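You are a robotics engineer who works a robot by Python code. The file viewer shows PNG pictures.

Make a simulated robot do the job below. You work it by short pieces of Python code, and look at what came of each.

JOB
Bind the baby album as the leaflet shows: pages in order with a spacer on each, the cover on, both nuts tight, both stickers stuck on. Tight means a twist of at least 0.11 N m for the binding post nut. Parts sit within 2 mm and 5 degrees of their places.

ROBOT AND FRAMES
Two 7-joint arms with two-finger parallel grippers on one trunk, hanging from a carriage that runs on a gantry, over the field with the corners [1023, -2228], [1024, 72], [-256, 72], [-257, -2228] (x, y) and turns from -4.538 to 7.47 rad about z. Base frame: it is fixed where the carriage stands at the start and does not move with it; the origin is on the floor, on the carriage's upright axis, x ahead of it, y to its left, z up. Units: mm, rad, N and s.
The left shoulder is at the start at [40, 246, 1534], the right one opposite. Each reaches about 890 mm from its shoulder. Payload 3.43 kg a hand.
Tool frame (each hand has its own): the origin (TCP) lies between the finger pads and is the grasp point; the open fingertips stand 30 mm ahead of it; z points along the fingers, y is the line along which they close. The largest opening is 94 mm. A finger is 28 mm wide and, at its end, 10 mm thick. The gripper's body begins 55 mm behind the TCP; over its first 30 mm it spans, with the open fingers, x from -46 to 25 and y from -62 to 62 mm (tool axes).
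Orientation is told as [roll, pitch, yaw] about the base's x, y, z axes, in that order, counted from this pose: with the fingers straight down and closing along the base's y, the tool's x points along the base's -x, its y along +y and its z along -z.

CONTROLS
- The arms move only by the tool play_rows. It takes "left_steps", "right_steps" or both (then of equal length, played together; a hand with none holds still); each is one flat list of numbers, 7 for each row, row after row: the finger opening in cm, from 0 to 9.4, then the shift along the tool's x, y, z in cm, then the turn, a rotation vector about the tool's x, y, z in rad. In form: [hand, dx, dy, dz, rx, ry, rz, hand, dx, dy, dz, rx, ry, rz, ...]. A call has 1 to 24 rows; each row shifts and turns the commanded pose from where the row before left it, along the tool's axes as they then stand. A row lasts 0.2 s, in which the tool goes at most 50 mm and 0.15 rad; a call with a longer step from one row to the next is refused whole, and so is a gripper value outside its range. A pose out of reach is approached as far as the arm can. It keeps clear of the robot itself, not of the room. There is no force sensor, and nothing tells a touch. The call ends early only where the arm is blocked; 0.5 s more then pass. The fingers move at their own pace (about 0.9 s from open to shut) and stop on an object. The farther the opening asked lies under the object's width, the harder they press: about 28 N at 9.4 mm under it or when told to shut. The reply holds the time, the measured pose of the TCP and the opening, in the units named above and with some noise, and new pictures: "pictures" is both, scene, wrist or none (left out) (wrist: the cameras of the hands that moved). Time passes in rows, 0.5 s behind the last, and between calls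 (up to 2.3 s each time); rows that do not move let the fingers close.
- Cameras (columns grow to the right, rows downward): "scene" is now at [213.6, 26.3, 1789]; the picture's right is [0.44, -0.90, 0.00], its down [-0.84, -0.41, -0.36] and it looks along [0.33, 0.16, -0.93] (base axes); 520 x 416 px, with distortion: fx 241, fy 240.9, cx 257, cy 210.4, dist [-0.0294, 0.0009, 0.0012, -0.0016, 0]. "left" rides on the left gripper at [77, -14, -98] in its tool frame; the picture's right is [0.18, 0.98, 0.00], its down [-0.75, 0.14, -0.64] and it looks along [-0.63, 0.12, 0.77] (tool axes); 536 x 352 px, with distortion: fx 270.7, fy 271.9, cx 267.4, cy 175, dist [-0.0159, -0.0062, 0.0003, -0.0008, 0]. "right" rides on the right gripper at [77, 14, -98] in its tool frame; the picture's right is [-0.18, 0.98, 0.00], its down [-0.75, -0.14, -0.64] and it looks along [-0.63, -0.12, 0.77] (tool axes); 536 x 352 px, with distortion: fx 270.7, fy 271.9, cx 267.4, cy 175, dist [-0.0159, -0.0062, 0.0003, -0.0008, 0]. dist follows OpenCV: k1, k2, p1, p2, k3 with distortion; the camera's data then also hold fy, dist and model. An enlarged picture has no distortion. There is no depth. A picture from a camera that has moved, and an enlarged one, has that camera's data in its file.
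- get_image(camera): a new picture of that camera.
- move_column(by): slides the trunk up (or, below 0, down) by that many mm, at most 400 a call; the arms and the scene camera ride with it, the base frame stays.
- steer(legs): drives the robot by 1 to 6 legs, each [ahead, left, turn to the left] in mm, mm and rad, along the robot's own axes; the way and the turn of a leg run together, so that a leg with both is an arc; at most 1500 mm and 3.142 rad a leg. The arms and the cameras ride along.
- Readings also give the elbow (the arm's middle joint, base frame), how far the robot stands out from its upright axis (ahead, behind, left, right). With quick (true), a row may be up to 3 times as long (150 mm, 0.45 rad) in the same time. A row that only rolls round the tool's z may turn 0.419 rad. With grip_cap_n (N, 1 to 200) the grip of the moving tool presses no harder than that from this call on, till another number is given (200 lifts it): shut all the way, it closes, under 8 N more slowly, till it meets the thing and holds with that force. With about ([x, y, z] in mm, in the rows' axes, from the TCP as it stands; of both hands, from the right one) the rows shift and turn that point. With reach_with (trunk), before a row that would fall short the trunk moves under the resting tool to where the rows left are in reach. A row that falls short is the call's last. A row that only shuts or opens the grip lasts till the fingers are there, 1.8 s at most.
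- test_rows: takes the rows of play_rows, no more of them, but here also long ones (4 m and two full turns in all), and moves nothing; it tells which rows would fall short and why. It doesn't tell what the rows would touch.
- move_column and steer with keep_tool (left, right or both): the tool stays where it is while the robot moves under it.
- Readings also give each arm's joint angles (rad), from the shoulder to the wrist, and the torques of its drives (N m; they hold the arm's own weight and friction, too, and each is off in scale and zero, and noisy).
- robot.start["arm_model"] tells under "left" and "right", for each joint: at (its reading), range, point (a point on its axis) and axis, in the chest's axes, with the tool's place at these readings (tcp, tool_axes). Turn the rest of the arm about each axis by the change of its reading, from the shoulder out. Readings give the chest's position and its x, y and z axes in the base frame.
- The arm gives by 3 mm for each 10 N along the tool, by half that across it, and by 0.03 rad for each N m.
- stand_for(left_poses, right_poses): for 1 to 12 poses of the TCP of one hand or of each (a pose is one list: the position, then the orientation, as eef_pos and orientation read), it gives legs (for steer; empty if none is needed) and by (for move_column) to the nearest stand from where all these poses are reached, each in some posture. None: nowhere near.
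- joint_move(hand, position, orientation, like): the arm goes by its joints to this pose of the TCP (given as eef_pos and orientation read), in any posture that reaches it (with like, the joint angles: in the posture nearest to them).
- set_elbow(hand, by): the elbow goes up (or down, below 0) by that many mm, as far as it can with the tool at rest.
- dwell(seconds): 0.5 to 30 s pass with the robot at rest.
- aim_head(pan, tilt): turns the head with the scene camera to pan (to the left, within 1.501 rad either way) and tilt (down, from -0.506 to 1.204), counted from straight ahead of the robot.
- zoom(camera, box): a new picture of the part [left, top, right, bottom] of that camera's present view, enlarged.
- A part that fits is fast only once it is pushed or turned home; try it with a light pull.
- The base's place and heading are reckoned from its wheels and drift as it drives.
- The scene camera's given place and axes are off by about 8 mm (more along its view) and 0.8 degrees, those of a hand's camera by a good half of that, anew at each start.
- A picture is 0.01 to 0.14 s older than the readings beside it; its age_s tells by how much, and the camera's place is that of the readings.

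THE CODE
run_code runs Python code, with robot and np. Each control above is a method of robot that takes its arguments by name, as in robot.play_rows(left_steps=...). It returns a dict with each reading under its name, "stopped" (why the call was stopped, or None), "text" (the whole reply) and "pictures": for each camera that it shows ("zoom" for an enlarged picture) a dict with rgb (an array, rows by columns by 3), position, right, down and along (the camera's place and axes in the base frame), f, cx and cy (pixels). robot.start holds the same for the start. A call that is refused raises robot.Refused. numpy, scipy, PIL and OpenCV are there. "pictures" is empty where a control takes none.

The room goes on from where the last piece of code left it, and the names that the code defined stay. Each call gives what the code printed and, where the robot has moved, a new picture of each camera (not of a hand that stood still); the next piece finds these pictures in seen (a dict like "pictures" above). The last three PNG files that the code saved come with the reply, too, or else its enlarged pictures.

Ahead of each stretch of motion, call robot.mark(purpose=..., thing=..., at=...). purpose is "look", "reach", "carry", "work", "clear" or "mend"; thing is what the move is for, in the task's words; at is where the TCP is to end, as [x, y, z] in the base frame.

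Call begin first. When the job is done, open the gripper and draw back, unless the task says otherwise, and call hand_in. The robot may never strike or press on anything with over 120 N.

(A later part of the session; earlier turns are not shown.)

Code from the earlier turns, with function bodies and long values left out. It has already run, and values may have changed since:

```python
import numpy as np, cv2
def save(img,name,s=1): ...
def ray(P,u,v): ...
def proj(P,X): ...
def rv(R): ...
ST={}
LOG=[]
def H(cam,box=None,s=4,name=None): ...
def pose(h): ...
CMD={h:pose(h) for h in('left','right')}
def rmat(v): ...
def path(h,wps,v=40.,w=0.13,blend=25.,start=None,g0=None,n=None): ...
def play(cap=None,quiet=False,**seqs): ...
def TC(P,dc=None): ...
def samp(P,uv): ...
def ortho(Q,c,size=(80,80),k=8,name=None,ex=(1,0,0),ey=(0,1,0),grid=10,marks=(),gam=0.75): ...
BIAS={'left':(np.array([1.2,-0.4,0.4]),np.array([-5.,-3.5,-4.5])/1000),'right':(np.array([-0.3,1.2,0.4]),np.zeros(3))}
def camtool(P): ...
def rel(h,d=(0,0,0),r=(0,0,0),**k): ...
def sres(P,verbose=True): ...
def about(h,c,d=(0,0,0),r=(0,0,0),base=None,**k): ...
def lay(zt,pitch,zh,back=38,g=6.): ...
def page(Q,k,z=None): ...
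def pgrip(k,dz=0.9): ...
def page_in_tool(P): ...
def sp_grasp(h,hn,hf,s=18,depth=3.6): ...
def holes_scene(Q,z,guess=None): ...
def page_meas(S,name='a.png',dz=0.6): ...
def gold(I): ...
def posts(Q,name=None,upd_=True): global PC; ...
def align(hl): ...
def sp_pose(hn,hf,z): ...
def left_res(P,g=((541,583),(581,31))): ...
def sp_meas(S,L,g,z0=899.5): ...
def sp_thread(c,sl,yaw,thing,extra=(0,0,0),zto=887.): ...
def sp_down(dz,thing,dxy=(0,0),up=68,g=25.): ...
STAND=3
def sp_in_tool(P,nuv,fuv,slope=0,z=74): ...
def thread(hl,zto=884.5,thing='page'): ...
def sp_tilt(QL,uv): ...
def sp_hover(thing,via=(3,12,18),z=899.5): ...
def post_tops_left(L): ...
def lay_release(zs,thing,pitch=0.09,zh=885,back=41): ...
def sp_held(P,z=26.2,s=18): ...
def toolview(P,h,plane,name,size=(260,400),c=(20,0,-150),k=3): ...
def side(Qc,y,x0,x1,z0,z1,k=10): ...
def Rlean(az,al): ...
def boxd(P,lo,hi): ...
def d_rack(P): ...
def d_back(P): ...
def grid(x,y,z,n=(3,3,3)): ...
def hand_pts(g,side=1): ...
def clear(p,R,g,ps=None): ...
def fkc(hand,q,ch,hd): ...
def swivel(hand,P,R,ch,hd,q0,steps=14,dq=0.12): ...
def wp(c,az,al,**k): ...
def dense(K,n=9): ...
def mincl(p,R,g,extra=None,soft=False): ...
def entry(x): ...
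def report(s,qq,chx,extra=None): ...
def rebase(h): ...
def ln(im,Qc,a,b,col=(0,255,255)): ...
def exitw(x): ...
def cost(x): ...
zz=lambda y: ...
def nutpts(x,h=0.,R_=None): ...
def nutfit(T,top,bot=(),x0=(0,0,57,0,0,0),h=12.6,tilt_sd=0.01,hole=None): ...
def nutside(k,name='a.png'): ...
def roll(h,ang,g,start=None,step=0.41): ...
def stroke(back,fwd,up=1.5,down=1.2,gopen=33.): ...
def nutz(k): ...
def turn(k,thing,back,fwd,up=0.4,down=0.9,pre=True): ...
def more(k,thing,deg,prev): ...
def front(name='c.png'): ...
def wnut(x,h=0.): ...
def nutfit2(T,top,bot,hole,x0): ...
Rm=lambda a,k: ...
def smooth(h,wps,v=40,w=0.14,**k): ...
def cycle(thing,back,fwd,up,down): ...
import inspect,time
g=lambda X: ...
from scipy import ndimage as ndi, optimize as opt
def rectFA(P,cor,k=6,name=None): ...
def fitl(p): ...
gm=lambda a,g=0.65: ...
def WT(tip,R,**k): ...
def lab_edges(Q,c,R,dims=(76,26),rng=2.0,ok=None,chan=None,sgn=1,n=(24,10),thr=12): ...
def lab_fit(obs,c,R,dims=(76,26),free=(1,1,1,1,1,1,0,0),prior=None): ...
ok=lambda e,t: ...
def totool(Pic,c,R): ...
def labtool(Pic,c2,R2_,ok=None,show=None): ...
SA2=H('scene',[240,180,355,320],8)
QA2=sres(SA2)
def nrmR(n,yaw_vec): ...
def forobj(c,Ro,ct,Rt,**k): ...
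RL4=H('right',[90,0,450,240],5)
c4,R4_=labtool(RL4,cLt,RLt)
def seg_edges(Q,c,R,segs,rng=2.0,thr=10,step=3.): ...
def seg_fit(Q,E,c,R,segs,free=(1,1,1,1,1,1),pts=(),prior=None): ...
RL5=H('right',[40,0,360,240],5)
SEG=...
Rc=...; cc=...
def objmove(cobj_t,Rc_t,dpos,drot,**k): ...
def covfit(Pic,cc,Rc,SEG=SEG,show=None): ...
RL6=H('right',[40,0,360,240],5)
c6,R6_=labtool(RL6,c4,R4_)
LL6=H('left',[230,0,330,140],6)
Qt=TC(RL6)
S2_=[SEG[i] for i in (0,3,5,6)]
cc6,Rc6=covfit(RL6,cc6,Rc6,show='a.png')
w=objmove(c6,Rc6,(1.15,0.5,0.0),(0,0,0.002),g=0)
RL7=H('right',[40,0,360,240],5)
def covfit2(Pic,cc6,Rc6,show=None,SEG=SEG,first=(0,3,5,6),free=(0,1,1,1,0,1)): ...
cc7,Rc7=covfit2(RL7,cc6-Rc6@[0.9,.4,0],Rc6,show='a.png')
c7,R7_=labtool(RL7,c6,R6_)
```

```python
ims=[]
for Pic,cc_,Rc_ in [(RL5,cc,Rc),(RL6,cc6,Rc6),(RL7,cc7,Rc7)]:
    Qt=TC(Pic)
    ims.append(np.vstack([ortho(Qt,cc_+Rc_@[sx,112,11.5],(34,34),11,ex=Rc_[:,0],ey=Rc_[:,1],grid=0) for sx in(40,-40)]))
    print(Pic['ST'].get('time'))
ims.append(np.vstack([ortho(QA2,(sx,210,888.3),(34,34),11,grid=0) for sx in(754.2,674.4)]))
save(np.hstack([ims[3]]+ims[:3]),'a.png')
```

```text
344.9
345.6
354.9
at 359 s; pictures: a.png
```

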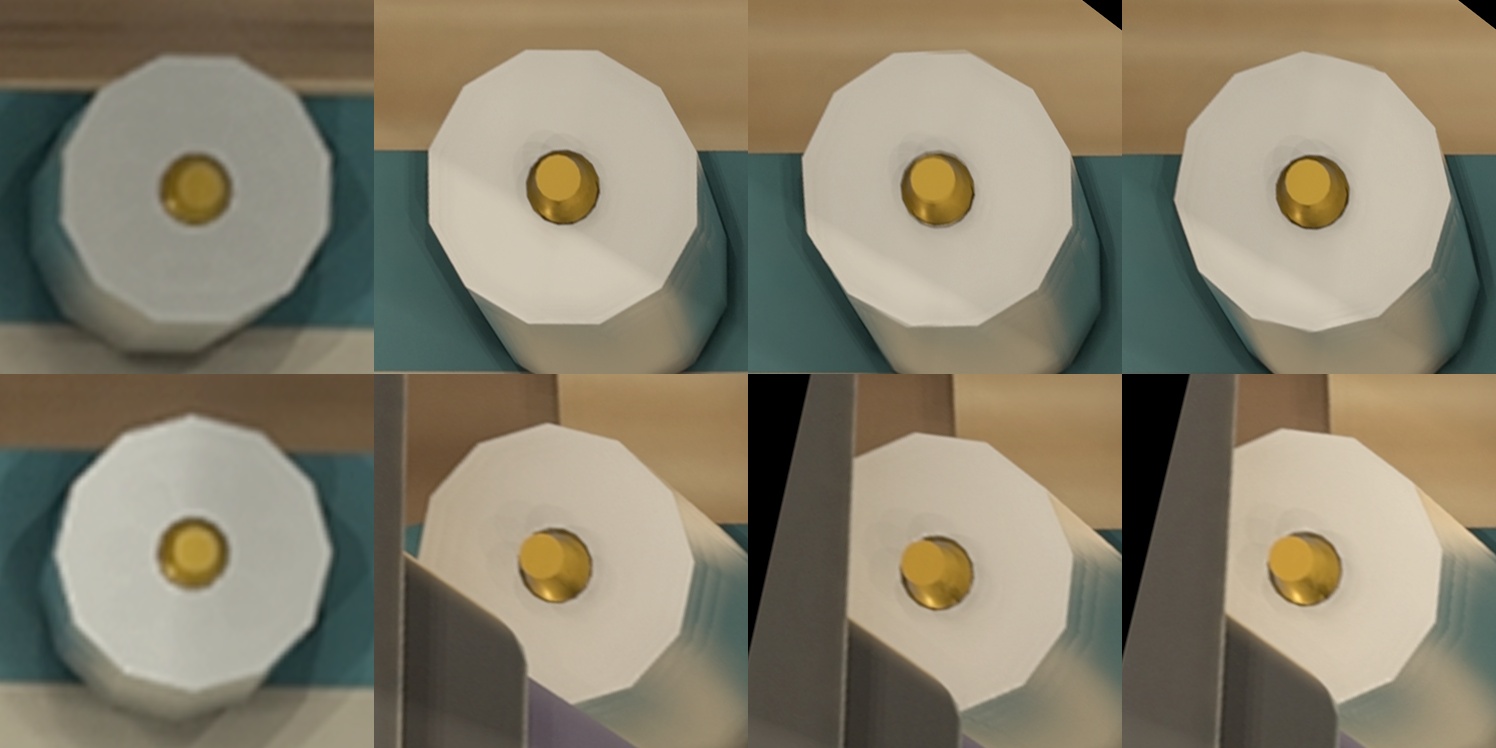

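```python
print([(P['id'],P['ST'].get('time'),P['rgb'].shape[:2],np.round(P['position']).astype(int).tolist()) for P in LOG[-32:]])
def nutang(Q,c,ex,ey,rr=(11.4,13.2)):
    # phase of the 12-fold outline
    c=np.array(c,float); th=np.radians(np.arange(0,360,2.)); o=np.arange(10.6,14.2,0.04)
    for it in range(3):
        D=np.cos(th)[:,None]*ex+np.sin(th)[:,None]*ey
        I=samp(Q,proj(Q,c+o[None,:,None]*D[:,None,:])).astype(float)
        g=np.linalg.norm(ndi.gaussian_filter1d(I,2.5,axis=1,order=1,mode='nearest'),axis=2); r=o[g.argmax(1)]
        best=None
        for ph in np.arange(0,30,3.):
            f=lambda q:r-q[0]*np.cos(th)-q[1]*np.sin(th)-q[2]/np.cos(((th-q[3])%(np.pi/6))-np.pi/12)
            s=opt.least_squares(f,[0,0,12.1,np.radians(ph)],loss='cauchy',f_scale=0.05)
            if best is None or s.cost<best.cost: best=s
        c=c+best.x[0]*ex+best.x[1]*ey
    return round(np.degrees(best.x[3])%30,1),round(best.x[2],2),round(best.cost,2)
for Pic,cc_,Rc_ in [(RL4,cc,Rc),(RL5,cc,Rc),(RL6,cc6,Rc6),(RL7,cc7,Rc7)]:
    print(Pic['ST']['time'],[nutang(TC(Pic),cc_+Rc_@[sx,112,11.5],Rc_[:,0],Rc_[:,1]) for sx in(40,-40)])
print([nutang(QA2,(sx,210,888.3),np.array([1.,0,0]),np.array([0,1.,0])) for sx in(754.2,674.4)])
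z=robot.zoom(camera='right',box=[55,70,195,245]); print(z['text'][:300]); Z=z['pictures']['zoom']; Z['cam']='right'; print(Z.keys(),RL7.keys())
save(Z['rgb'],'a.png')
```

```text
[(251, 293.0, (720, 640), [646, 325, 979]), (252, 296.7, (900, 800), [660, 133, 1012]), (253, 296.7, (980, 980), [788, -56, 912]), (254, 300.8, (980, 980), [788, -56, 912]), (255, 300.8, (630, 560), [712, 143, 1012]), (256, 322.2, (630, 560), [663, 132, 1010]), (257, 325.7, (980, 980), [788, -56, 912]), (258, 325.7, (630, 560), [713, 143, 1010]), (259, 330.7, (630, 560), [662, 132, 1010]), (260, 333.7, (980, 980), [788, -55, 911]), (261, 333.7, (630, 560), [750, 206, 1009]), (262, 333.7, (1000, 1000), [788, -55, 911]), (263, 334.9, (980, 980), [788, -54, 911]), (264, 334.9, (630, 560), [735, 162, 1008]), (265, 334.9, (1000, 1000), [788, -54, 911]), (266, 335.8, (980, 980), [789, -54, 912]), (267, 335.8, (630, 560), [718, 147, 1008]), (268, 335.8, (1000, 1000), [789, -54, 912]), (269, 335.8, (1040, 1300), [571, 40, 1592]), (270, 335.8, (704, 1072), [789, -54, 912]), (271, 335.8, (760, 960), [789, -54, 912]), (272, 335.8, (680, 880), [789, -54, 912]), (273, 339.6, (1150, 1200), [801, 348, 943]), (274, 340.7, (960, 960), [798, 344, 930]), (275, 342.2, (960, 960), [798, 346, 927]), (276, 342.2, (1120, 920), [571, 40, 1592]), (277, 344.9, (1200, 1800), [794, 120, 1019]), (278, 344.9, (1200, 960), [788, -55, 912]), (279, 344.9, (1200, 1600), [794, 120, 1019]), (280, 345.6, (1200, 1600), [792, 118, 1014]), (281, 345.6, (840, 600), [788, -55, 912]), (282, 354.9, (1200, 1600), [794, 118, 1014])]
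344.9 [(np.float64(15.3), np.float64(12.44), np.float64(0.59)), (np.float64(2.3), np.float64(12.53), np.float64(0.58))]
344.9 [(np.float64(15.0), np.float64(12.32), np.float64(0.33)), (np.float64(2.5), np.float64(12.55), np.float64(0.59))]
345.6 [(np.float64(15.6), np.float64(12.2), np.float64(0.44)), (np.float64(7.8), np.float64(12.51), np.float64(0.69))]
354.9 [(np.float64(3.2), np.float64(12.29), np.float64(0.31)), (np.float64(8.5), np.float64(12.59), np.float64(0.72))]
[(np.float64(13.3), np.float64(12.13), np.float64(0.25)), (np.float64(0.4), np.float64(12.15), np.float64(0.16))]
1.99 times; it has an f, cx and cy of its own
dict_keys(['position', 'right', 'down', 'along', 'f', 'cx', 'cy', 'age_s', 'rgb', 'cam']) dict_keys(['rgb', 'position', 'right', 'down', 'along', 'f', 'cx', 'cy', 'cam', 'ST', 'stand', 'id'])
at 362 s; pictures: a.png
```

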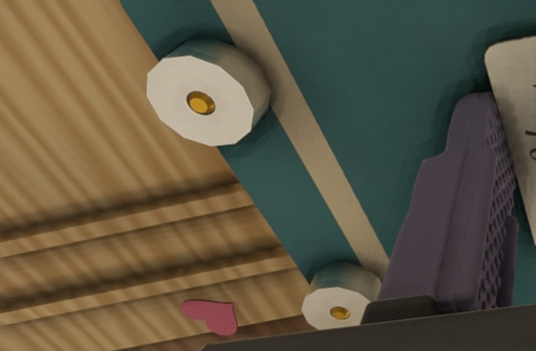

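```python
Z['ST']=dict(ST); Z['stand']=STAND
Qz=TC(RL7); 
# zoom has own axes: express in tool frame through the latest full view
def toolcam(Z,ref):
    Qt=TC(ref); Aw=np.stack([ref['right'],ref['down'],ref['along']],1); At=np.stack([Qt['right'],Qt['down'],Qt['along']],1); M=At@Aw.T
    Q=dict(Z); Q.update(position=Qt['position'],right=M@np.array(Z['right']),down=M@np.array(Z['down']),along=M@np.array(Z['along'])); return Q
print(Z['along'],RL7['along'],Z['f'],Z['cx'],Z['cy'])
Qz=toolcam(Z,RL7)
print([nutang(Qz,cc7+Rc7@[sx,112,11.5],Rc7[:,0],Rc7[:,1]) for sx in(40,-40)])
for i in (269,):
    Q_=sres(LOG[i],verbose=False); print(i,[nutang(Q_,(sx,210,888.3),np.array([1.,0,0]),np.array([0,1.,0])) for sx in(754.2,)])
print({k:ST[k] for k in ST if 'torque' in k})
```

```text
[-0.593  0.078 -0.802] [-0.593  0.078 -0.802] 537.5 553.8 210.8
[(np.float64(8.6), np.float64(12.28), np.float64(0.27)), (np.float64(8.5), np.float64(12.61), np.float64(0.71))]
269 [(np.float64(14.2), np.float64(12.52), np.float64(0.79))]
{'left_joint torques': [-4.56, -6.39, -4.51, 5.68, -0.56, 0.82, -0.02], 'right_joint torques': [9.08, 1.28, 2.71, 6.18, 0.01, 0.1, 0.11]}
at 362 s; pictures: none, as the robot has not moved
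```

```python
Zpic=Z
def Z(cam,box): return robot.zoom(camera=cam,box=[float(b) for b in box])['pictures']['zoom']
t0=time.time(); ims=[]
for i in range(8):
    z=Z('right',[40,80,147,150]); z['cam']='right'; ims.append((time.time()-t0,z))
zl=H('left',[230,0,330,140],4)
for t,z in ims:
    print(round(t,2),nutang(toolcam(z,RL7),cc7+Rc7@[40,112,11.5],Rc7[:,0],Rc7[:,1]))
save(gm(np.rot90(zl['rgb'],-1).copy(),0.8),'b.png',1.5)
```

```text
26.27 (np.float64(8.7), np.float64(12.25), np.float64(0.28))
28.55 (np.float64(9.0), np.float64(12.3), np.float64(0.28))
30.79 (np.float64(9.1), np.float64(12.3), np.float64(0.28))
33.58 (np.float64(8.6), np.float64(12.26), np.float64(0.27))
36.39 (np.float64(8.8), np.float64(12.25), np.float64(0.27))
39.24 (np.float64(8.7), np.float64(12.26), np.float64(0.27))
41.91 (np.float64(8.9), np.float64(12.26), np.float64(0.27))
44.75 (np.float64(8.8), np.float64(12.26), np.float64(0.28))
at 366 s; pictures: b.png
```

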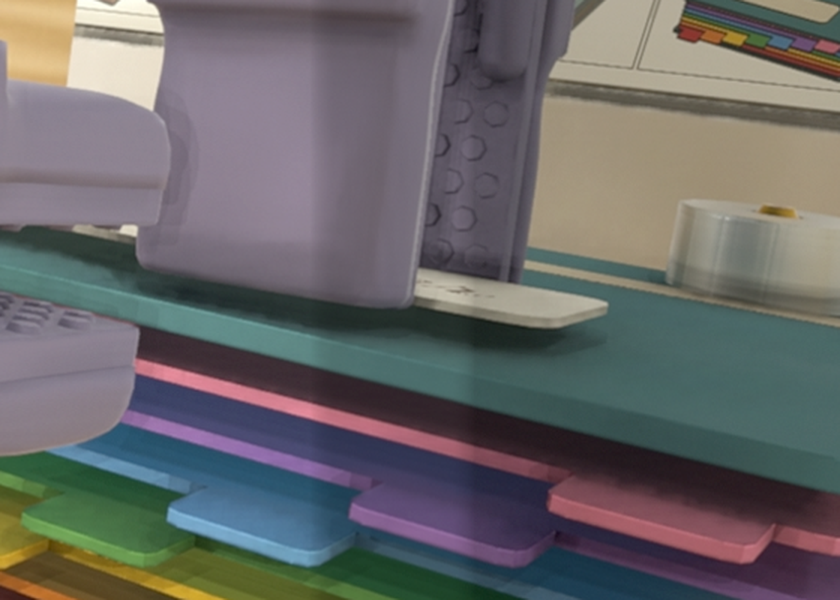

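```python
RL8=H('right',[40,0,360,240],4)
cc8,Rc8=covfit2(RL8,cc7,Rc7,show='a.png'); c8,R8_=labtool(RL8,c6,R6_)
print('label in cover frame',(Rc8.T@(c8-cc8)).round(2),rv(Rc8.T@R8_).round(3))
print([round(float((Rc8.T@(np.array([a,b,30])-cc8))[2]),2) for a in(14,-14) for b in(23,-23)])
print([nutang(TC(RL8),cc8+Rc8@[sx,112,11.5],Rc8[:,0],Rc8[:,1]) for sx in(40,-40)])
```

```text
cover [-9.78 27.   32.78] [ 0.042  0.042 -0.998] [(10, 0.04), (26, 0.02), (4, -1.72), (29, -0.2), (3, 1.78), (15, 1.77), (13, -0.21)]
[12, 3, 10, 8] [-10.37   0.03  26.55] n [ 0.051  0.034 -0.998] yaw -0.0004 rms 0.05 z at finger centre [-0.01  0.03 27.07]
label in cover frame [-0.56 27.21  5.07] [-0.008  0.009 -0.011]
[3.61, 1.68, 2.44, 0.51]
[(np.float64(9.0), np.float64(12.3), np.float64(0.28)), (np.float64(8.5), np.float64(12.64), np.float64(0.69))]
at 370 s; pictures: a.png
```

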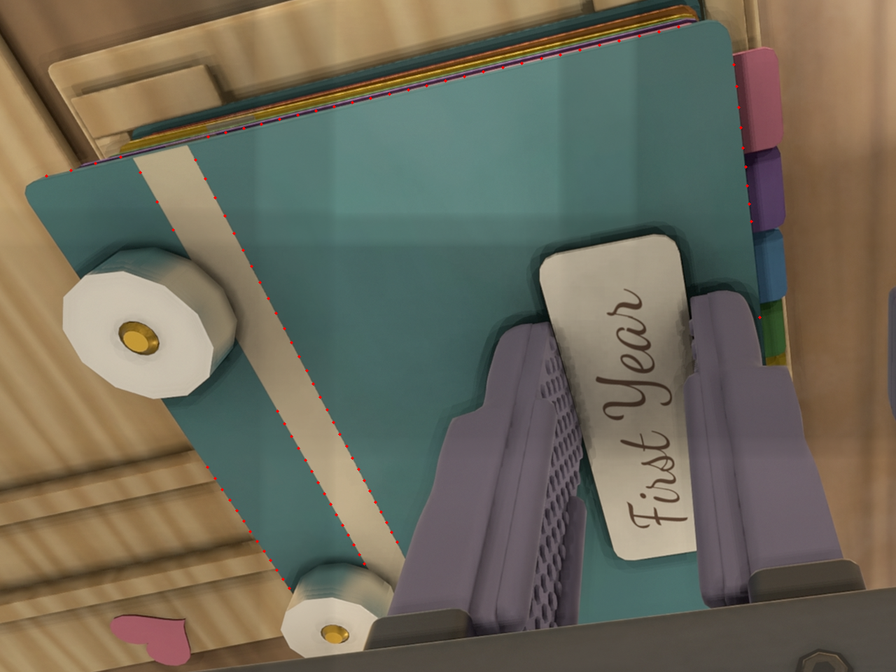

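```python
w=objmove(c8,Rc8,(0.6,0.75,0.2),(0,0,0.008),g=0)
play(right=[(w['p'],w['R'],0.)])
RL9=H('right',[40,0,360,240],4)
cc9,Rc9=covfit2(RL9,cc8-Rc8@[.5,.7,0],Rc8); c9,R9_=labtool(RL9,c6,R6_)
print('label in cover frame',(Rc9.T@(c9-cc9)).round(2),rv(Rc9.T@R9_).round(3))
print([nutang(TC(RL9),cc9+Rc9@[sx,112,11.5],Rc9[:,0],Rc9[:,1]) for sx in(40,-40)])
```

```text
NOTE ["right joints allow a turn about the tool's z of: [0.873, -5.236]"]
right at [722.6 128.8 911.2] gap 25.9 err [-1.   2.5  0.2] [ 6.1  5.2 -5.5] q [ 1.31  0.85 -2.04  2.44 -1.24 -0.54  2.16] elbow [896.3, 348.8, 1258.9] chest [663.6, -153.8, 1335.2]
cover [-11.08  28.03  32.86] [ 0.041  0.042 -0.998] [(11, 0.15), (26, 0.04), (4, -0.59), (29, -0.21), (3, 1.72), (15, 1.77), (13, -0.19)]
[12, 3, 10, 8] [-10.36   0.03  26.53] n [ 0.051  0.033 -0.998] yaw -0.0004 rms 0.04 z at finger centre [-0.01  0.03 27.06]
label in cover frame [ 0.5  28.25  5.16] [-0.009  0.009 -0.002]
[(np.float64(9.0), np.float64(12.26), np.float64(0.28)), (np.float64(8.5), np.float64(12.62), np.float64(0.69))]
at 375 s; pictures: scene, 2611_zoom.png, 2612_zoom.png, 2613_zoom.png
```

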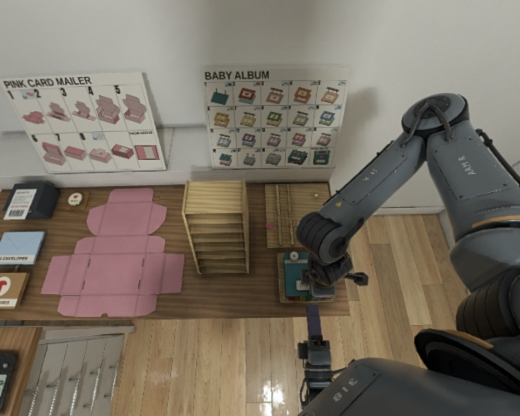

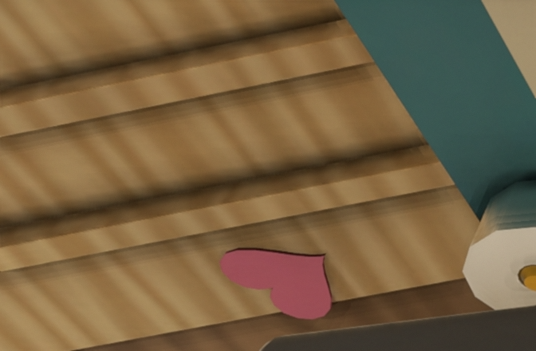

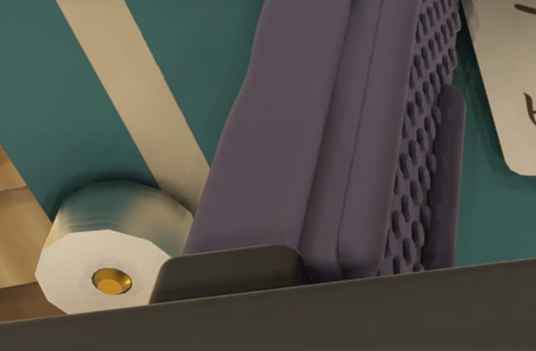

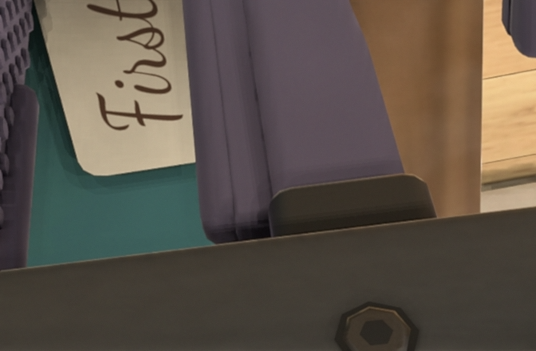

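```python
p,R=CMD['right']
play(right=[(p,R,30.5),(p,R,30.5)])
RL10=H('right',[40,0,360,240],4)
cc10,Rc10=covfit2(RL10,cc9,Rc9); c10,R10_=labtool(RL10,cc10+Rc10@[0.5,28.2,0.6],Rc10,ok=lambda e,t: not(e==1 and t<20) and not (e==3 and t<-6),show='a.png')
print('label in cover frame',(Rc10.T@(c10-cc10)).round(2),rv(Rc10.T@R10_).round(3))
print([nutang(TC(RL10),cc10+Rc10@[sx,112,11.5],Rc10[:,0],Rc10[:,1]) for sx in(40,-40)])
zl=H('left',[230,0,330,140],4); save(gm(np.rot90(zl['rgb'],-1).copy(),0.8),'b.png',1.5)
```

```text
NOTE ["right joints allow a turn about the tool's z of: [0.873, -5.236]"]
right at [721.7 129.2 910.8] gap 33.4 err [-1.9  2.9 -0.2] [ 6.1  5.2 -5.5] q [ 1.31  0.86 -2.04  2.44 -1.24 -0.54  2.16] elbow [898.3, 350.2, 1257.1] chest [663.5, -153.9, 1335.2]
cover [-10.86  28.73  33.14] [ 0.028  0.037 -0.999] [(10, 0.03), (26, 0.01), (4, -0.74), (20, 0.44), (3, 0.74), (10, -0.89), (8, 0.14)]
[15, 5, 10, 8] [-10.97   0.23  30.36] n [ 0.046  0.043 -0.998] yaw 0.0013 rms 0.09 z at finger centre [-0.01  0.24 30.87]
label in cover frame [-0.12 28.59  1.71] [ 0.006  0.018 -0.004]
[(np.float64(8.0), np.float64(12.41), np.float64(0.38)), (np.float64(7.2), np.float64(11.47), np.float64(0.97))]
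at 381 s; pictures: scene, right, a.png, b.png
```

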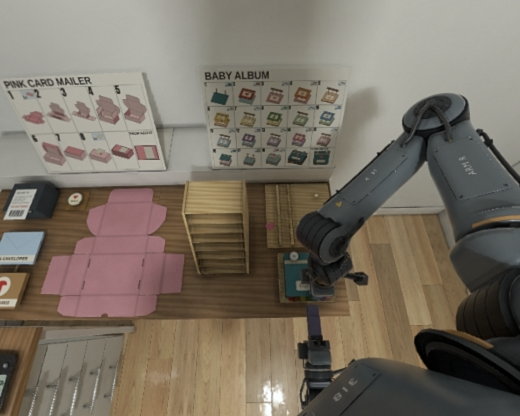

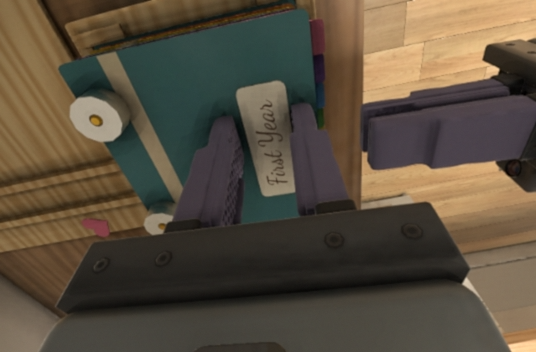

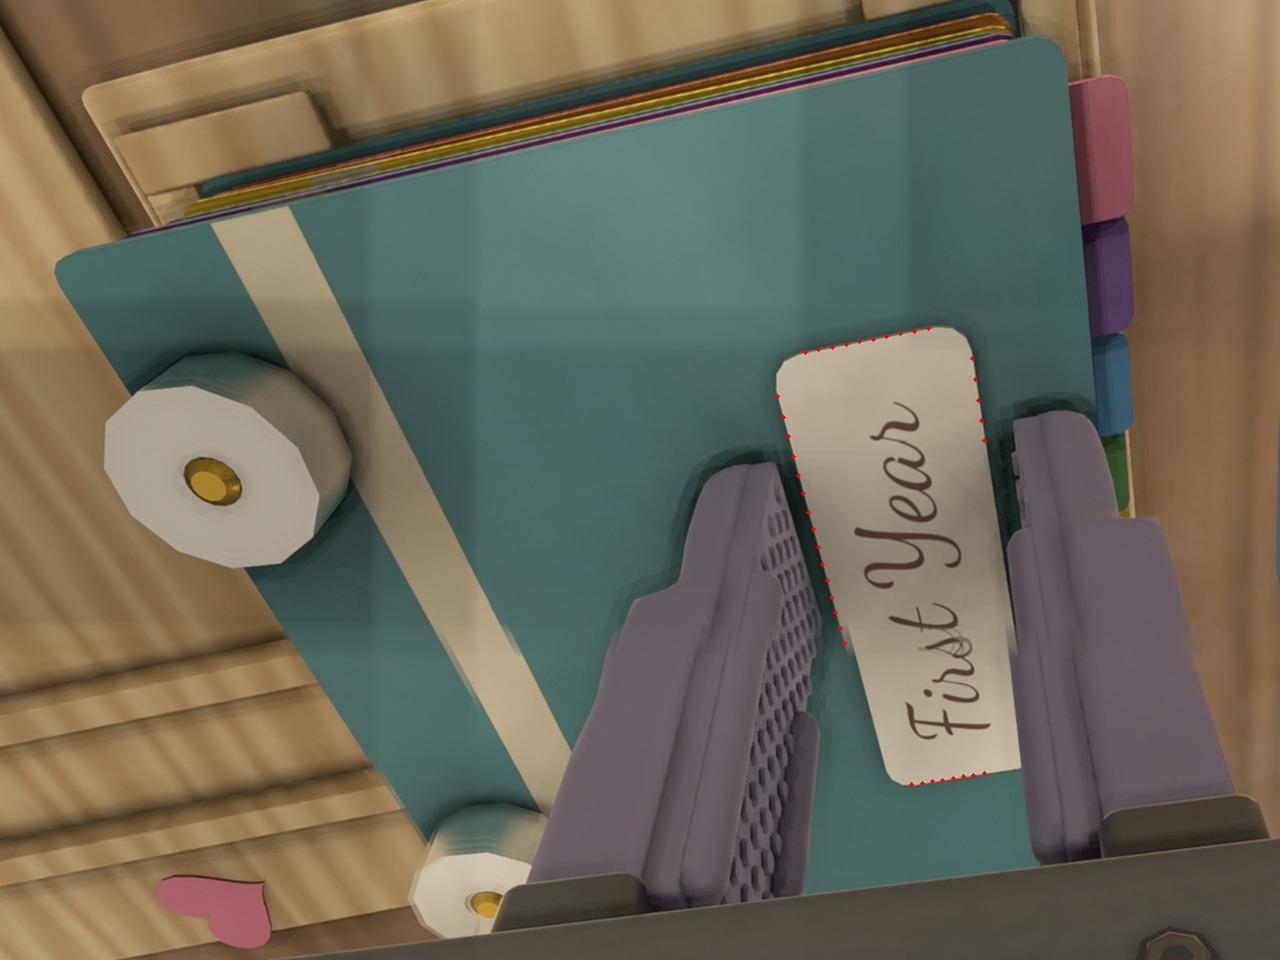

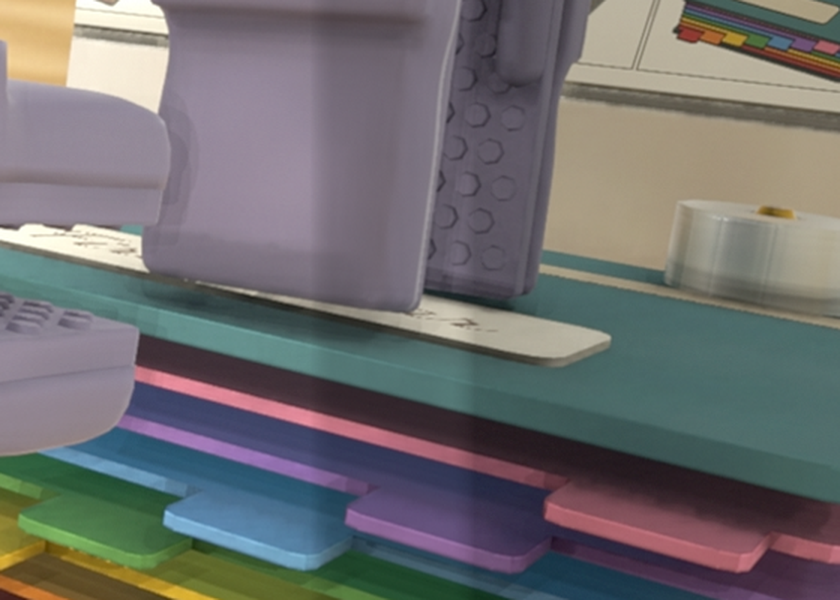

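```python
p,R=CMD['right']; n_t=np.array([0.043,0.040,-1]); n_t/=np.linalg.norm(n_t)   # cover normal in tool frame
Rn=R@nrmR(-n_t,[1,0,0]); print(rv(R.T@Rn))
ctr=p+R@np.array([-10.97,0.23,30.9])    # label top centre in command coordinates
up=R@n_t
end=ctr+up*(30+4.5)
robot.mark(purpose='work',thing='label sticker',at=list((ctr+30*up+BIAS['right'][0]).round(0)))
s=[(p+3*up,R,30.5),(p+6.5*up+0.15*(end-p-((end-p)@up)*up),R@rmat(0.3*rv(R.T@Rn)),30.5)]
s+=[((s[1][0]*(1-a)+end*a),R@rmat((0.3+0.7*a)*rv(R.T@Rn)),g) for a,g in((.4,20.),(.8,10.),(1,4.))]
play(right=s)
RL11=H('right',[40,0,360,240],4)
M=Rn.T@R; cc11=M@cc9+Rn.T@(p-end); Rc11=M@Rc9
cc11,Rc11=covfit2(RL11,cc11,Rc11,show='a.png')
print([nutang(TC(RL11),cc11+Rc11@[sx,112,11.5],Rc11[:,0],Rc11[:,1]) for sx in(40,-40)])
zl=H('left',[230,0,330,140],4); save(gm(np.rot90(zl['rgb'],-1).copy(),0.8),'b.png',1.5)
```

```text
[ 0.04  -0.043 -0.001]
NOTE ["right joints allow a turn about the tool's z of: [0.698, -5.236]"]
right at [713.3 128.2 914.9] gap 18.6 err [-0.6  3.2  0.7] [ 5.  -0.7 -4.3] q [ 1.31  0.83 -2.04  2.46 -1.26 -0.6   2.21] elbow [888.1, 349.6, 1257.8] chest [663.5, -153.9, 1335.2]
cover [ 1.22 29.06 35.06] [ 0.011 -0.005 -1.   ] [(10, 0.04), (11, -0.08), (0, None), (29, -0.02), (3, 1.41), (15, 1.7), (13, -0.2)]
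[(np.float64(8.7), np.float64(12.32), np.float64(0.33)), (np.float64(8.3), np.float64(12.35), np.float64(0.5))]
at 383 s; pictures: scene, right, a.png, b.png
```

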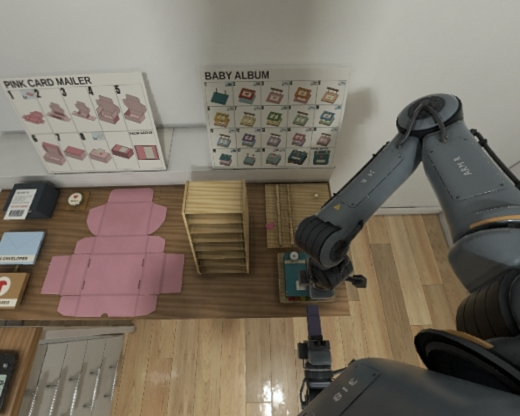

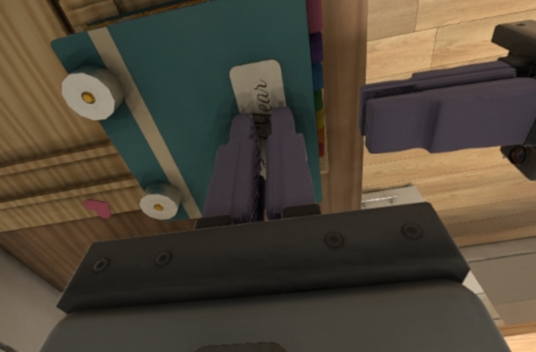

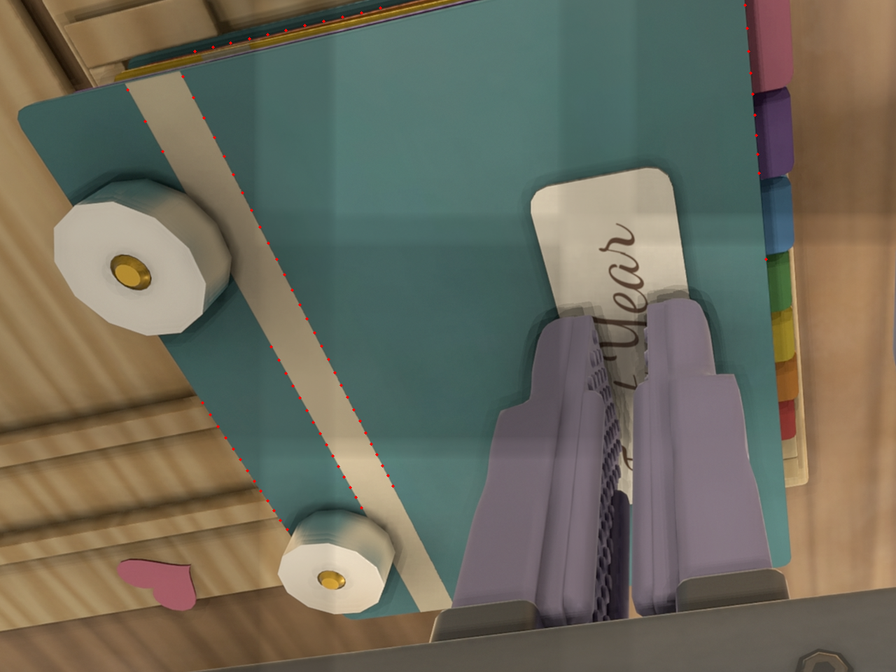

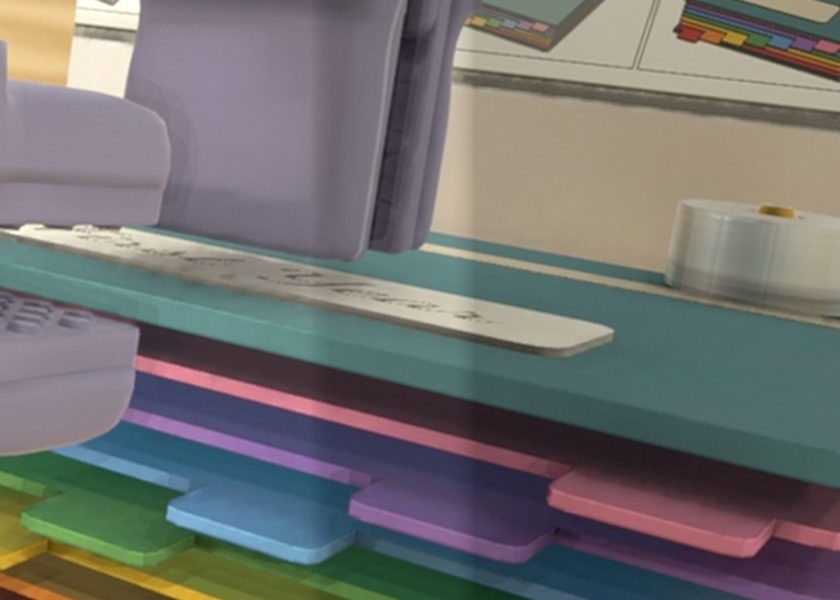

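```python
RL12=H('right',[40,0,360,240],4)
SEGb=[((60,0,0),(-20,0,0)),((67,62,0),(67,90,0)),((67,104,0),(67,118,0)),((64,92,0),(-60,92,0)),((64,102.2,0),(54,102.2,0)),((15,102.2,0),(-30,102.2,0)),((5,124,0),(-40,124,0)),((-67,96,0),(-67,112,0)),((-42,0,0),(-60,0,0))]
cc12=cc11+Rc11@[-1.6,0,0]
cc12,Rc12=covfit(RL12,cc12,Rc11,SEG=SEGb,show='a.png')
Qt=TC(RL12)
def lab_on(Qt,cc_,Rc_,ok,x0=(0,28),th=0.6):
    c=cc_+Rc_@[*x0,th]; R=Rc_.copy()
    for it in range(3):
        E=lab_edges(Qt,c,R,rng=2.5 if it==0 else 0.8,ok=ok)
        P_=[]
        for e,t,u,v in E:
            d=Rc_.T@ray(Qt,u,v); o=Rc_.T@(Qt['position']-cc_); P_.append((e,*(o+d*(th-o[2])/d[2])[:2]))
        P_=np.array(P_)
        def res(q):
            cs,sn=np.cos(q[2]),np.sin(q[2]); X=(P_[:,1]-q[0])*cs+(P_[:,2]-q[1])*sn; Y=-(P_[:,1]-q[0])*sn+(P_[:,2]-q[1])*cs
            return np.choose(P_[:,0].astype(int),[Y-13,Y+13,X-38,X+38])
        o=opt.least_squares(res,[*x0,0],loss='cauchy',f_scale=0.15); c=cc_+Rc_@[o.x[0],o.x[1],th]; R=Rc_@rmat([0,0,o.x[2]])
    print('label on cover',o.x[:2].round(2),'deg',np.degrees(o.x[2]).round(2),[(int((P_[:,0]==e).sum()),np.median(o.fun[P_[:,0]==e]).round(2) if (P_[:,0]==e).any() else None) for e in range(4)]); return o.x
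lab_on(Qt,cc12,Rc12,lambda e,t: e==2 or (e<2 and t>17))
SA3=H('scene',[270,240,345,310],6); QA3=sres(SA2,verbose=False); save(SA3['rgb'],'b.png',2)
```

```text
cover [-0.74 28.99 35.35] [ 0.008 -0.003 -1.   ] [(20, -0.01), (9, 0.41), (4, -0.64), (41, -0.02), (3, -0.03), (15, 0.63), (13, -0.22), (3, -1.45), (6, 0.46)]
label on cover [-0.15 28.68] deg -0.29 [(6, np.float64(0.08)), (6, np.float64(-0.08)), (10, np.float64(-0.0)), (0, None)]
at 383 s; pictures: a.png, b.png
```

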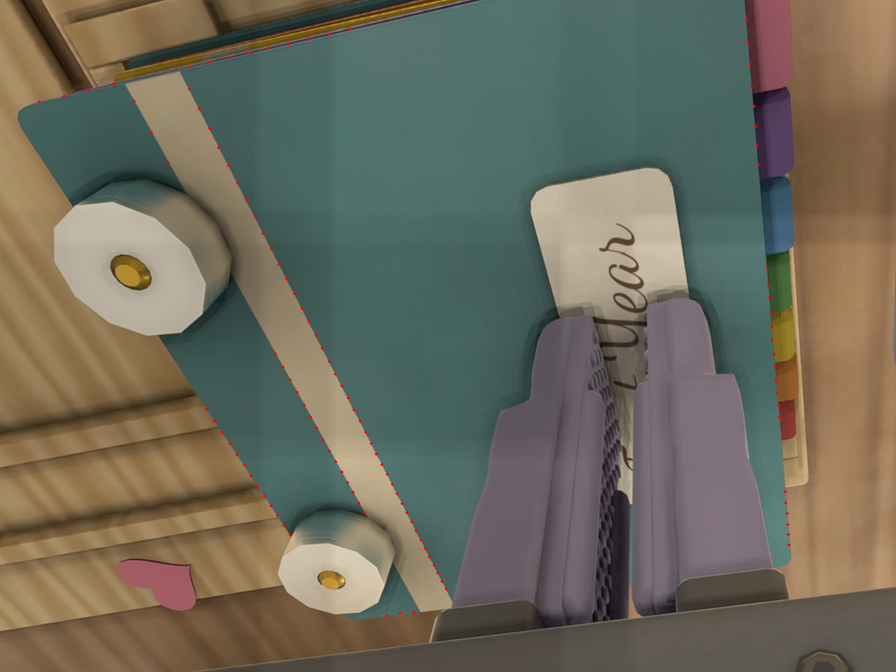

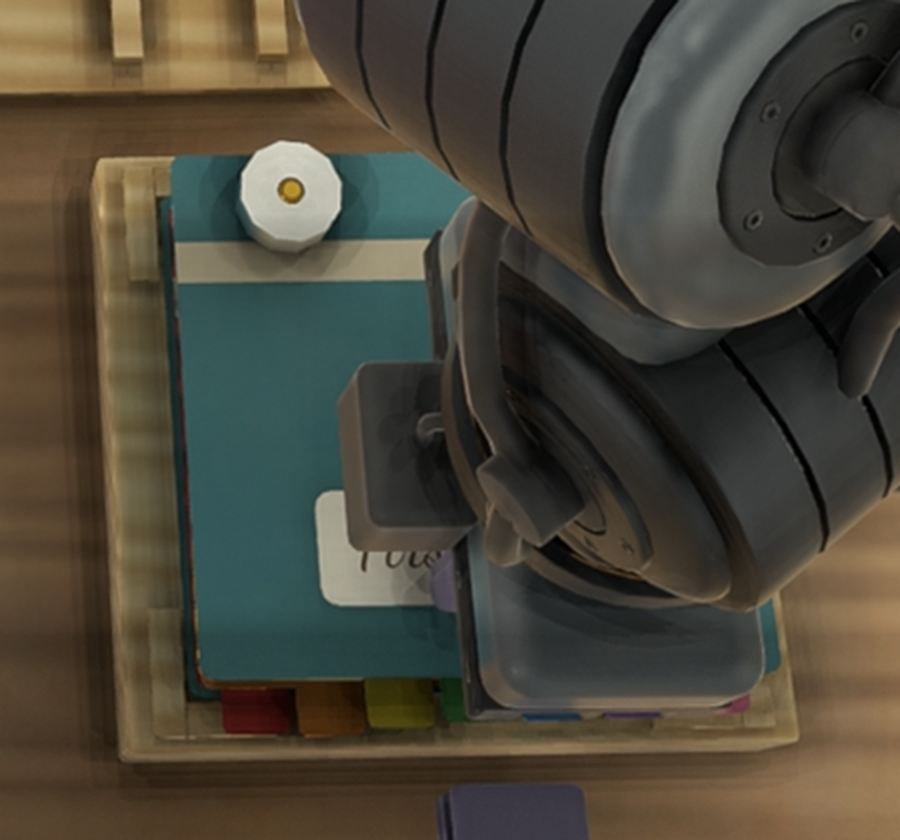

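```python
T0=np.array(ST['right_joint torques']); P0=pose('right')[0]; C0=CMD['right']; ZL0=zl
w=rel('right',(-0.5,0.2,10.3),g=4.)
p,R=CMD['right']
s=[(p+(w['p']-p)*a,R,4.) for a in (.3,.55,.8,1,1)]
play(right=s,cap=200)
print('torque change',(np.array(ST['right_joint torques'])-T0).round(2),'moved',(pose('right')[0]-P0).round(1))
zl=H('left',[230,0,330,140],4); save(np.hstack([gm(np.rot90(q['rgb'],-1).copy(),0.8) for q in (ZL0,zl)]),'b.png',1.5)
RL13=H('right',[40,0,360,240],3); save(gm(RL13['rgb'],0.8),'a.png')
```

```text
NOTE ["right joints allow a turn about the tool's z of: [0.873, -5.236]"]
right at [712.4 127.  911.3] gap 2.8 err [-1.1  2.6  7.4] [ 2.1  7.3 -4.4] q [ 1.29  0.83 -2.04  2.45 -1.24 -0.61  2.18] elbow [893.0, 348.2, 1251.8] chest [663.8, -153.5, 1335.5]
torque change [-1.65  0.12 -1.18 -5.58 -0.11 -0.31 -0.07] moved [-0.9 -1.2 -3.6]
at 384 s; pictures: scene, right, b.png, a.png
```

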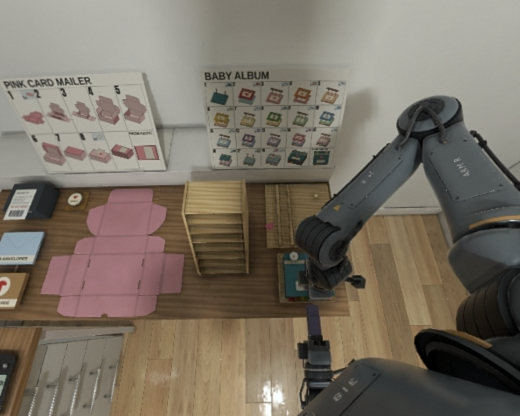

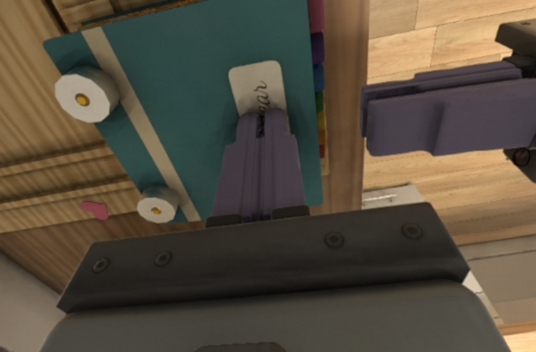

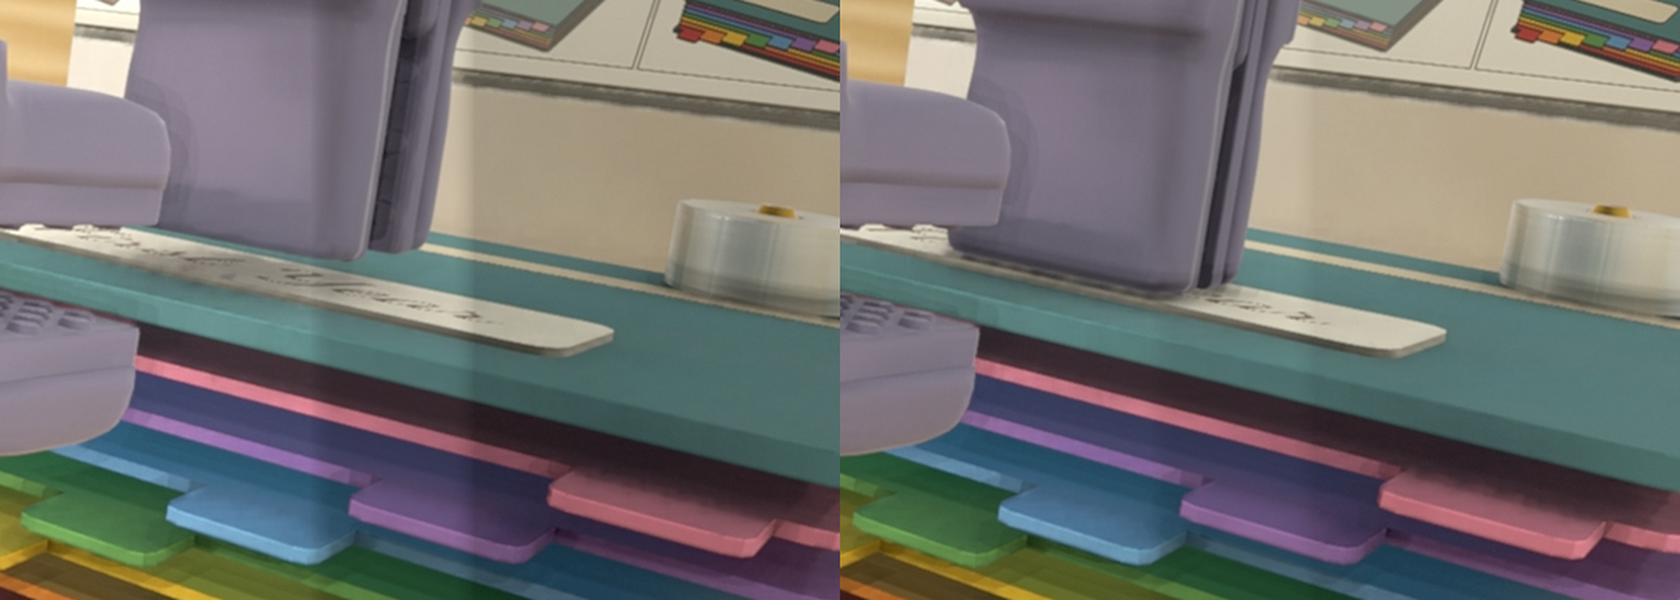

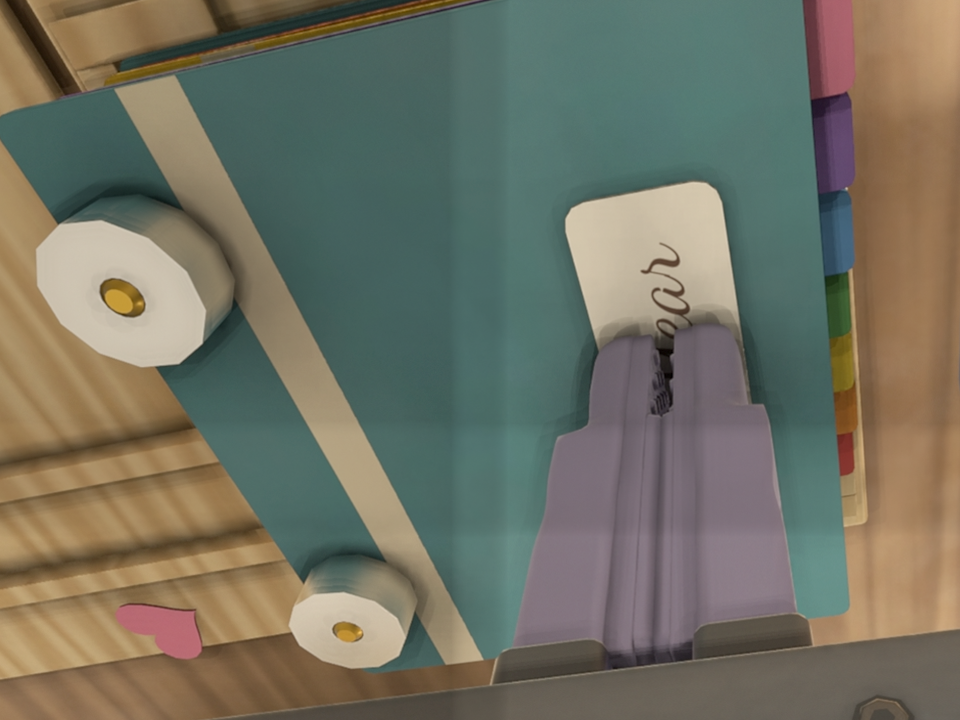

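```python
RL13=H('right',[30,0,360,240],4)
cc13=cc12+np.array([0,0,-4.4])
cc13,Rc13=covfit2(RL13,cc13,Rc12,SEG=SEGb,first=(0,3,5,6),show='a.png')
lab_on(TC(RL13),cc13,Rc13,lambda e,t: e==2 or (e<2 and t>17))
print([nutang(TC(RL13),cc13+Rc13@[sx,112,11.5],Rc13[:,0],Rc13[:,1]) for sx in(40,-40)])
```

```text
cover [ 0.22 29.14 31.52] [ 0.     0.002 -1.   ] [(20, -0.05), (9, 0.19), (2, -0.45), (41, -0.14), (3, 0.0), (15, 0.65), (13, -0.31), (0, None), (6, 0.28)]
label on cover [-0.16 28.65] deg -0.18 [(6, np.float64(0.08)), (6, np.float64(-0.08)), (10, np.float64(-0.0)), (0, None)]
[(np.float64(8.7), np.float64(12.29), np.float64(0.32)), (np.float64(7.4), np.float64(12.35), np.float64(0.49))]
at 384 s; pictures: a.png
```

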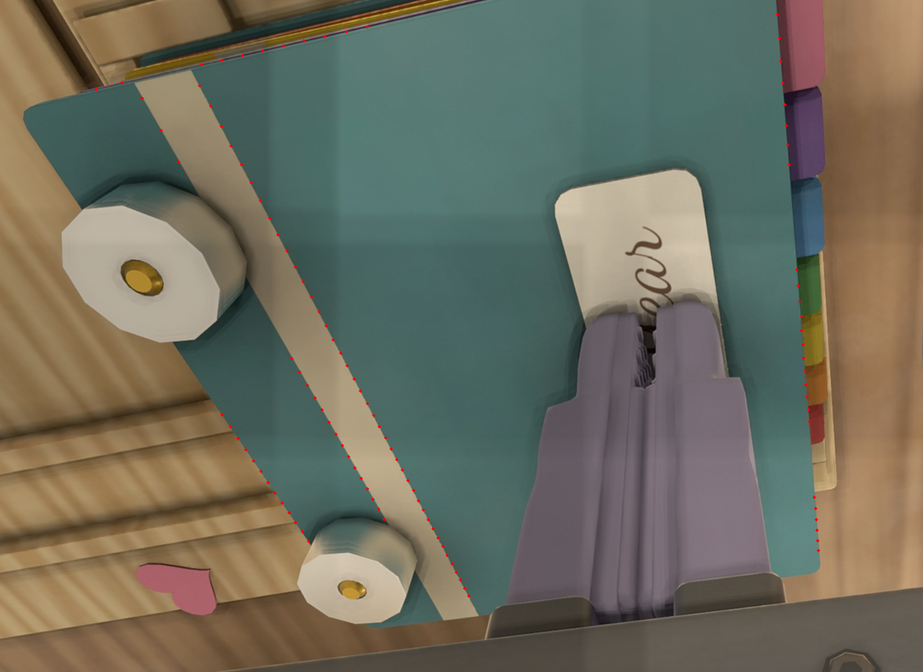

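```python
p0,R=C0; at=lambda dz: p0+R@np.array([-0.5,0.2,dz])
s=[(at(5),R,4.),(at(1.0),R,31.),(at(0.5),R,31.),(at(0.5),R,31.),(at(2.5),R,31.),(at(5.1),R,31.)]
play(right=s)
play(right=[(at(5.1),R,0.)],cap=3)
RL14=H('right',[190,40,340,200],5); save(gm(RL14['rgb'],0.8),'a.png')
zl=H('left',[230,0,330,140],6); ZL1=zl; save(gm(np.rot90(zl['rgb'],-1).copy(),0.8),'b.png')
```

```text
NOTE ["right joints allow a turn about the tool's z of: [0.698, -5.236]"]
right at [712.3 126.2 910. ] gap 30.6 err [-1.1  1.6  0.9] [11.1  5.3 -2.3] q [ 1.29  0.82 -2.04  2.45 -1.25 -0.62  2.2 ] elbow [888.1, 349.7, 1250.5] chest [663.5, -153.9, 1335.2]
NOTE ["right joints allow a turn about the tool's z of: [0.698, -5.236]"]
right at [713.1 127.3 910. ] gap 25.9 err [-0.3  2.7  0.9] [ 6.   2.3 -5.3] q [ 1.29  0.83 -2.04  2.45 -1.24 -0.61  2.19] elbow [890.2, 349.1, 1251.7] chest [663.5, -153.8, 1335.2]
at 389 s; pictures: scene, right, a.png, b.png
```

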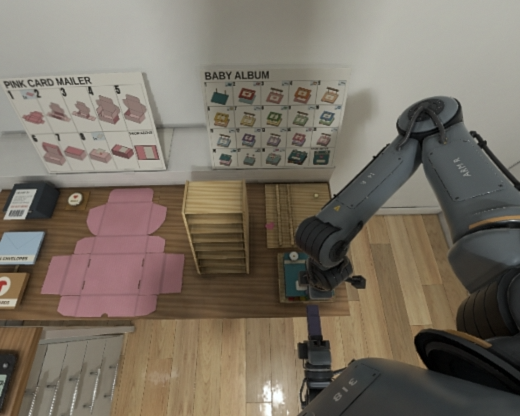

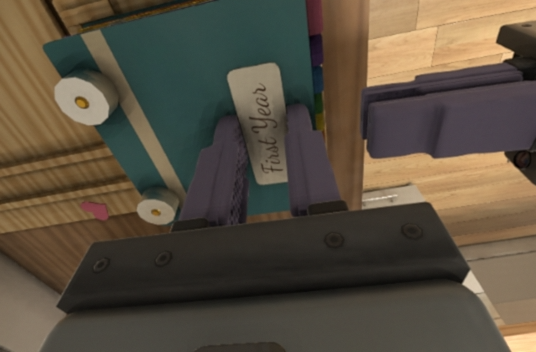

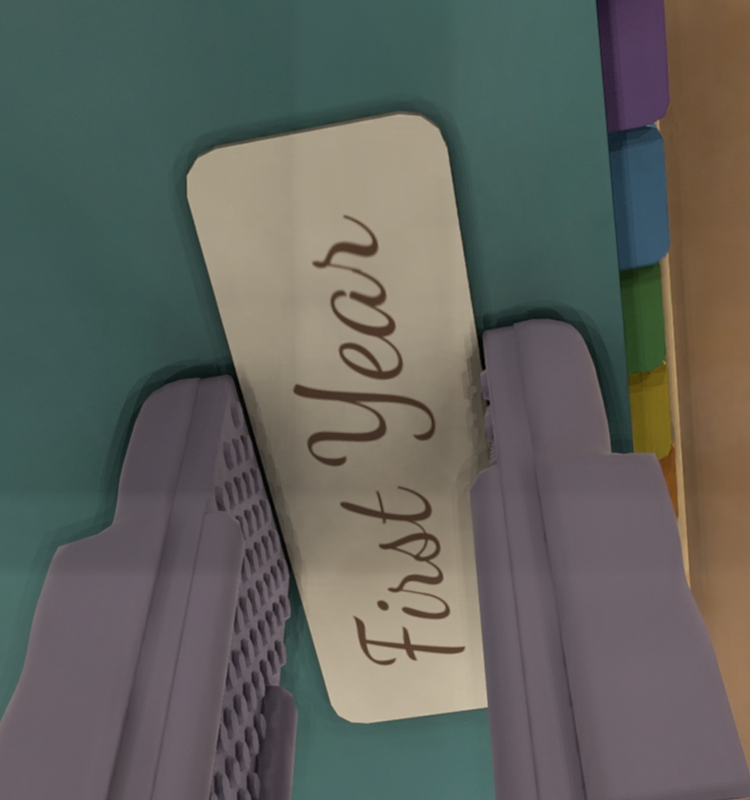

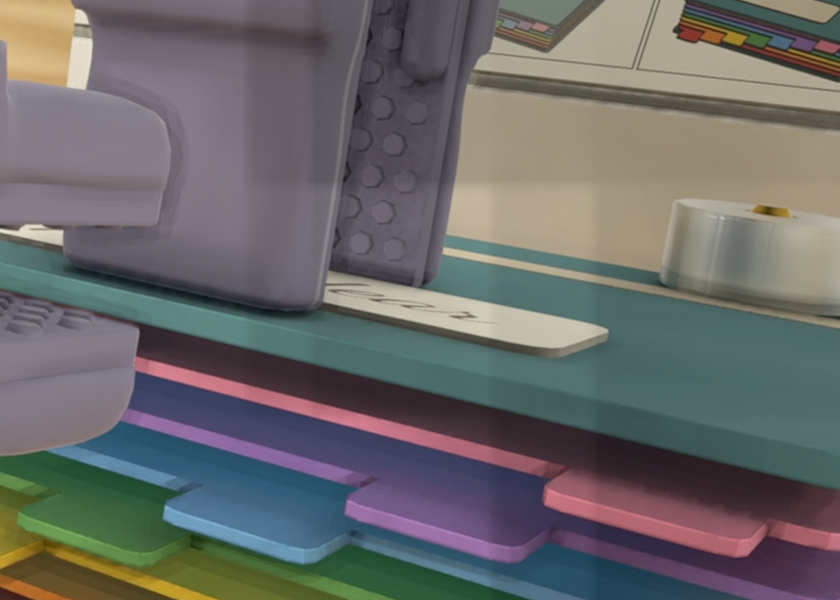

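```python
play(right=[(at(3.4),R,0.),(at(1.6),R,0.)])
zl=H('left',[230,0,330,140],6); ZL2=zl; save(np.hstack([gm(np.rot90(q['rgb'],-1).copy(),0.8) for q in (ZL1,ZL2)]),'b.png')
```

```text
NOTE ["right joints allow a turn about the tool's z of: [0.698, -5.236]"]
right at [713.2 127.6 913.4] gap 15.3 err [-0.2  2.9  0.8] [ 6.   2.3 -5.3] q [ 1.29  0.83 -2.03  2.46 -1.25 -0.61  2.2 ] elbow [893.1, 349.6, 1253.0] chest [663.5, -153.9, 1335.2]
at 391 s; pictures: scene, right, b.png
```

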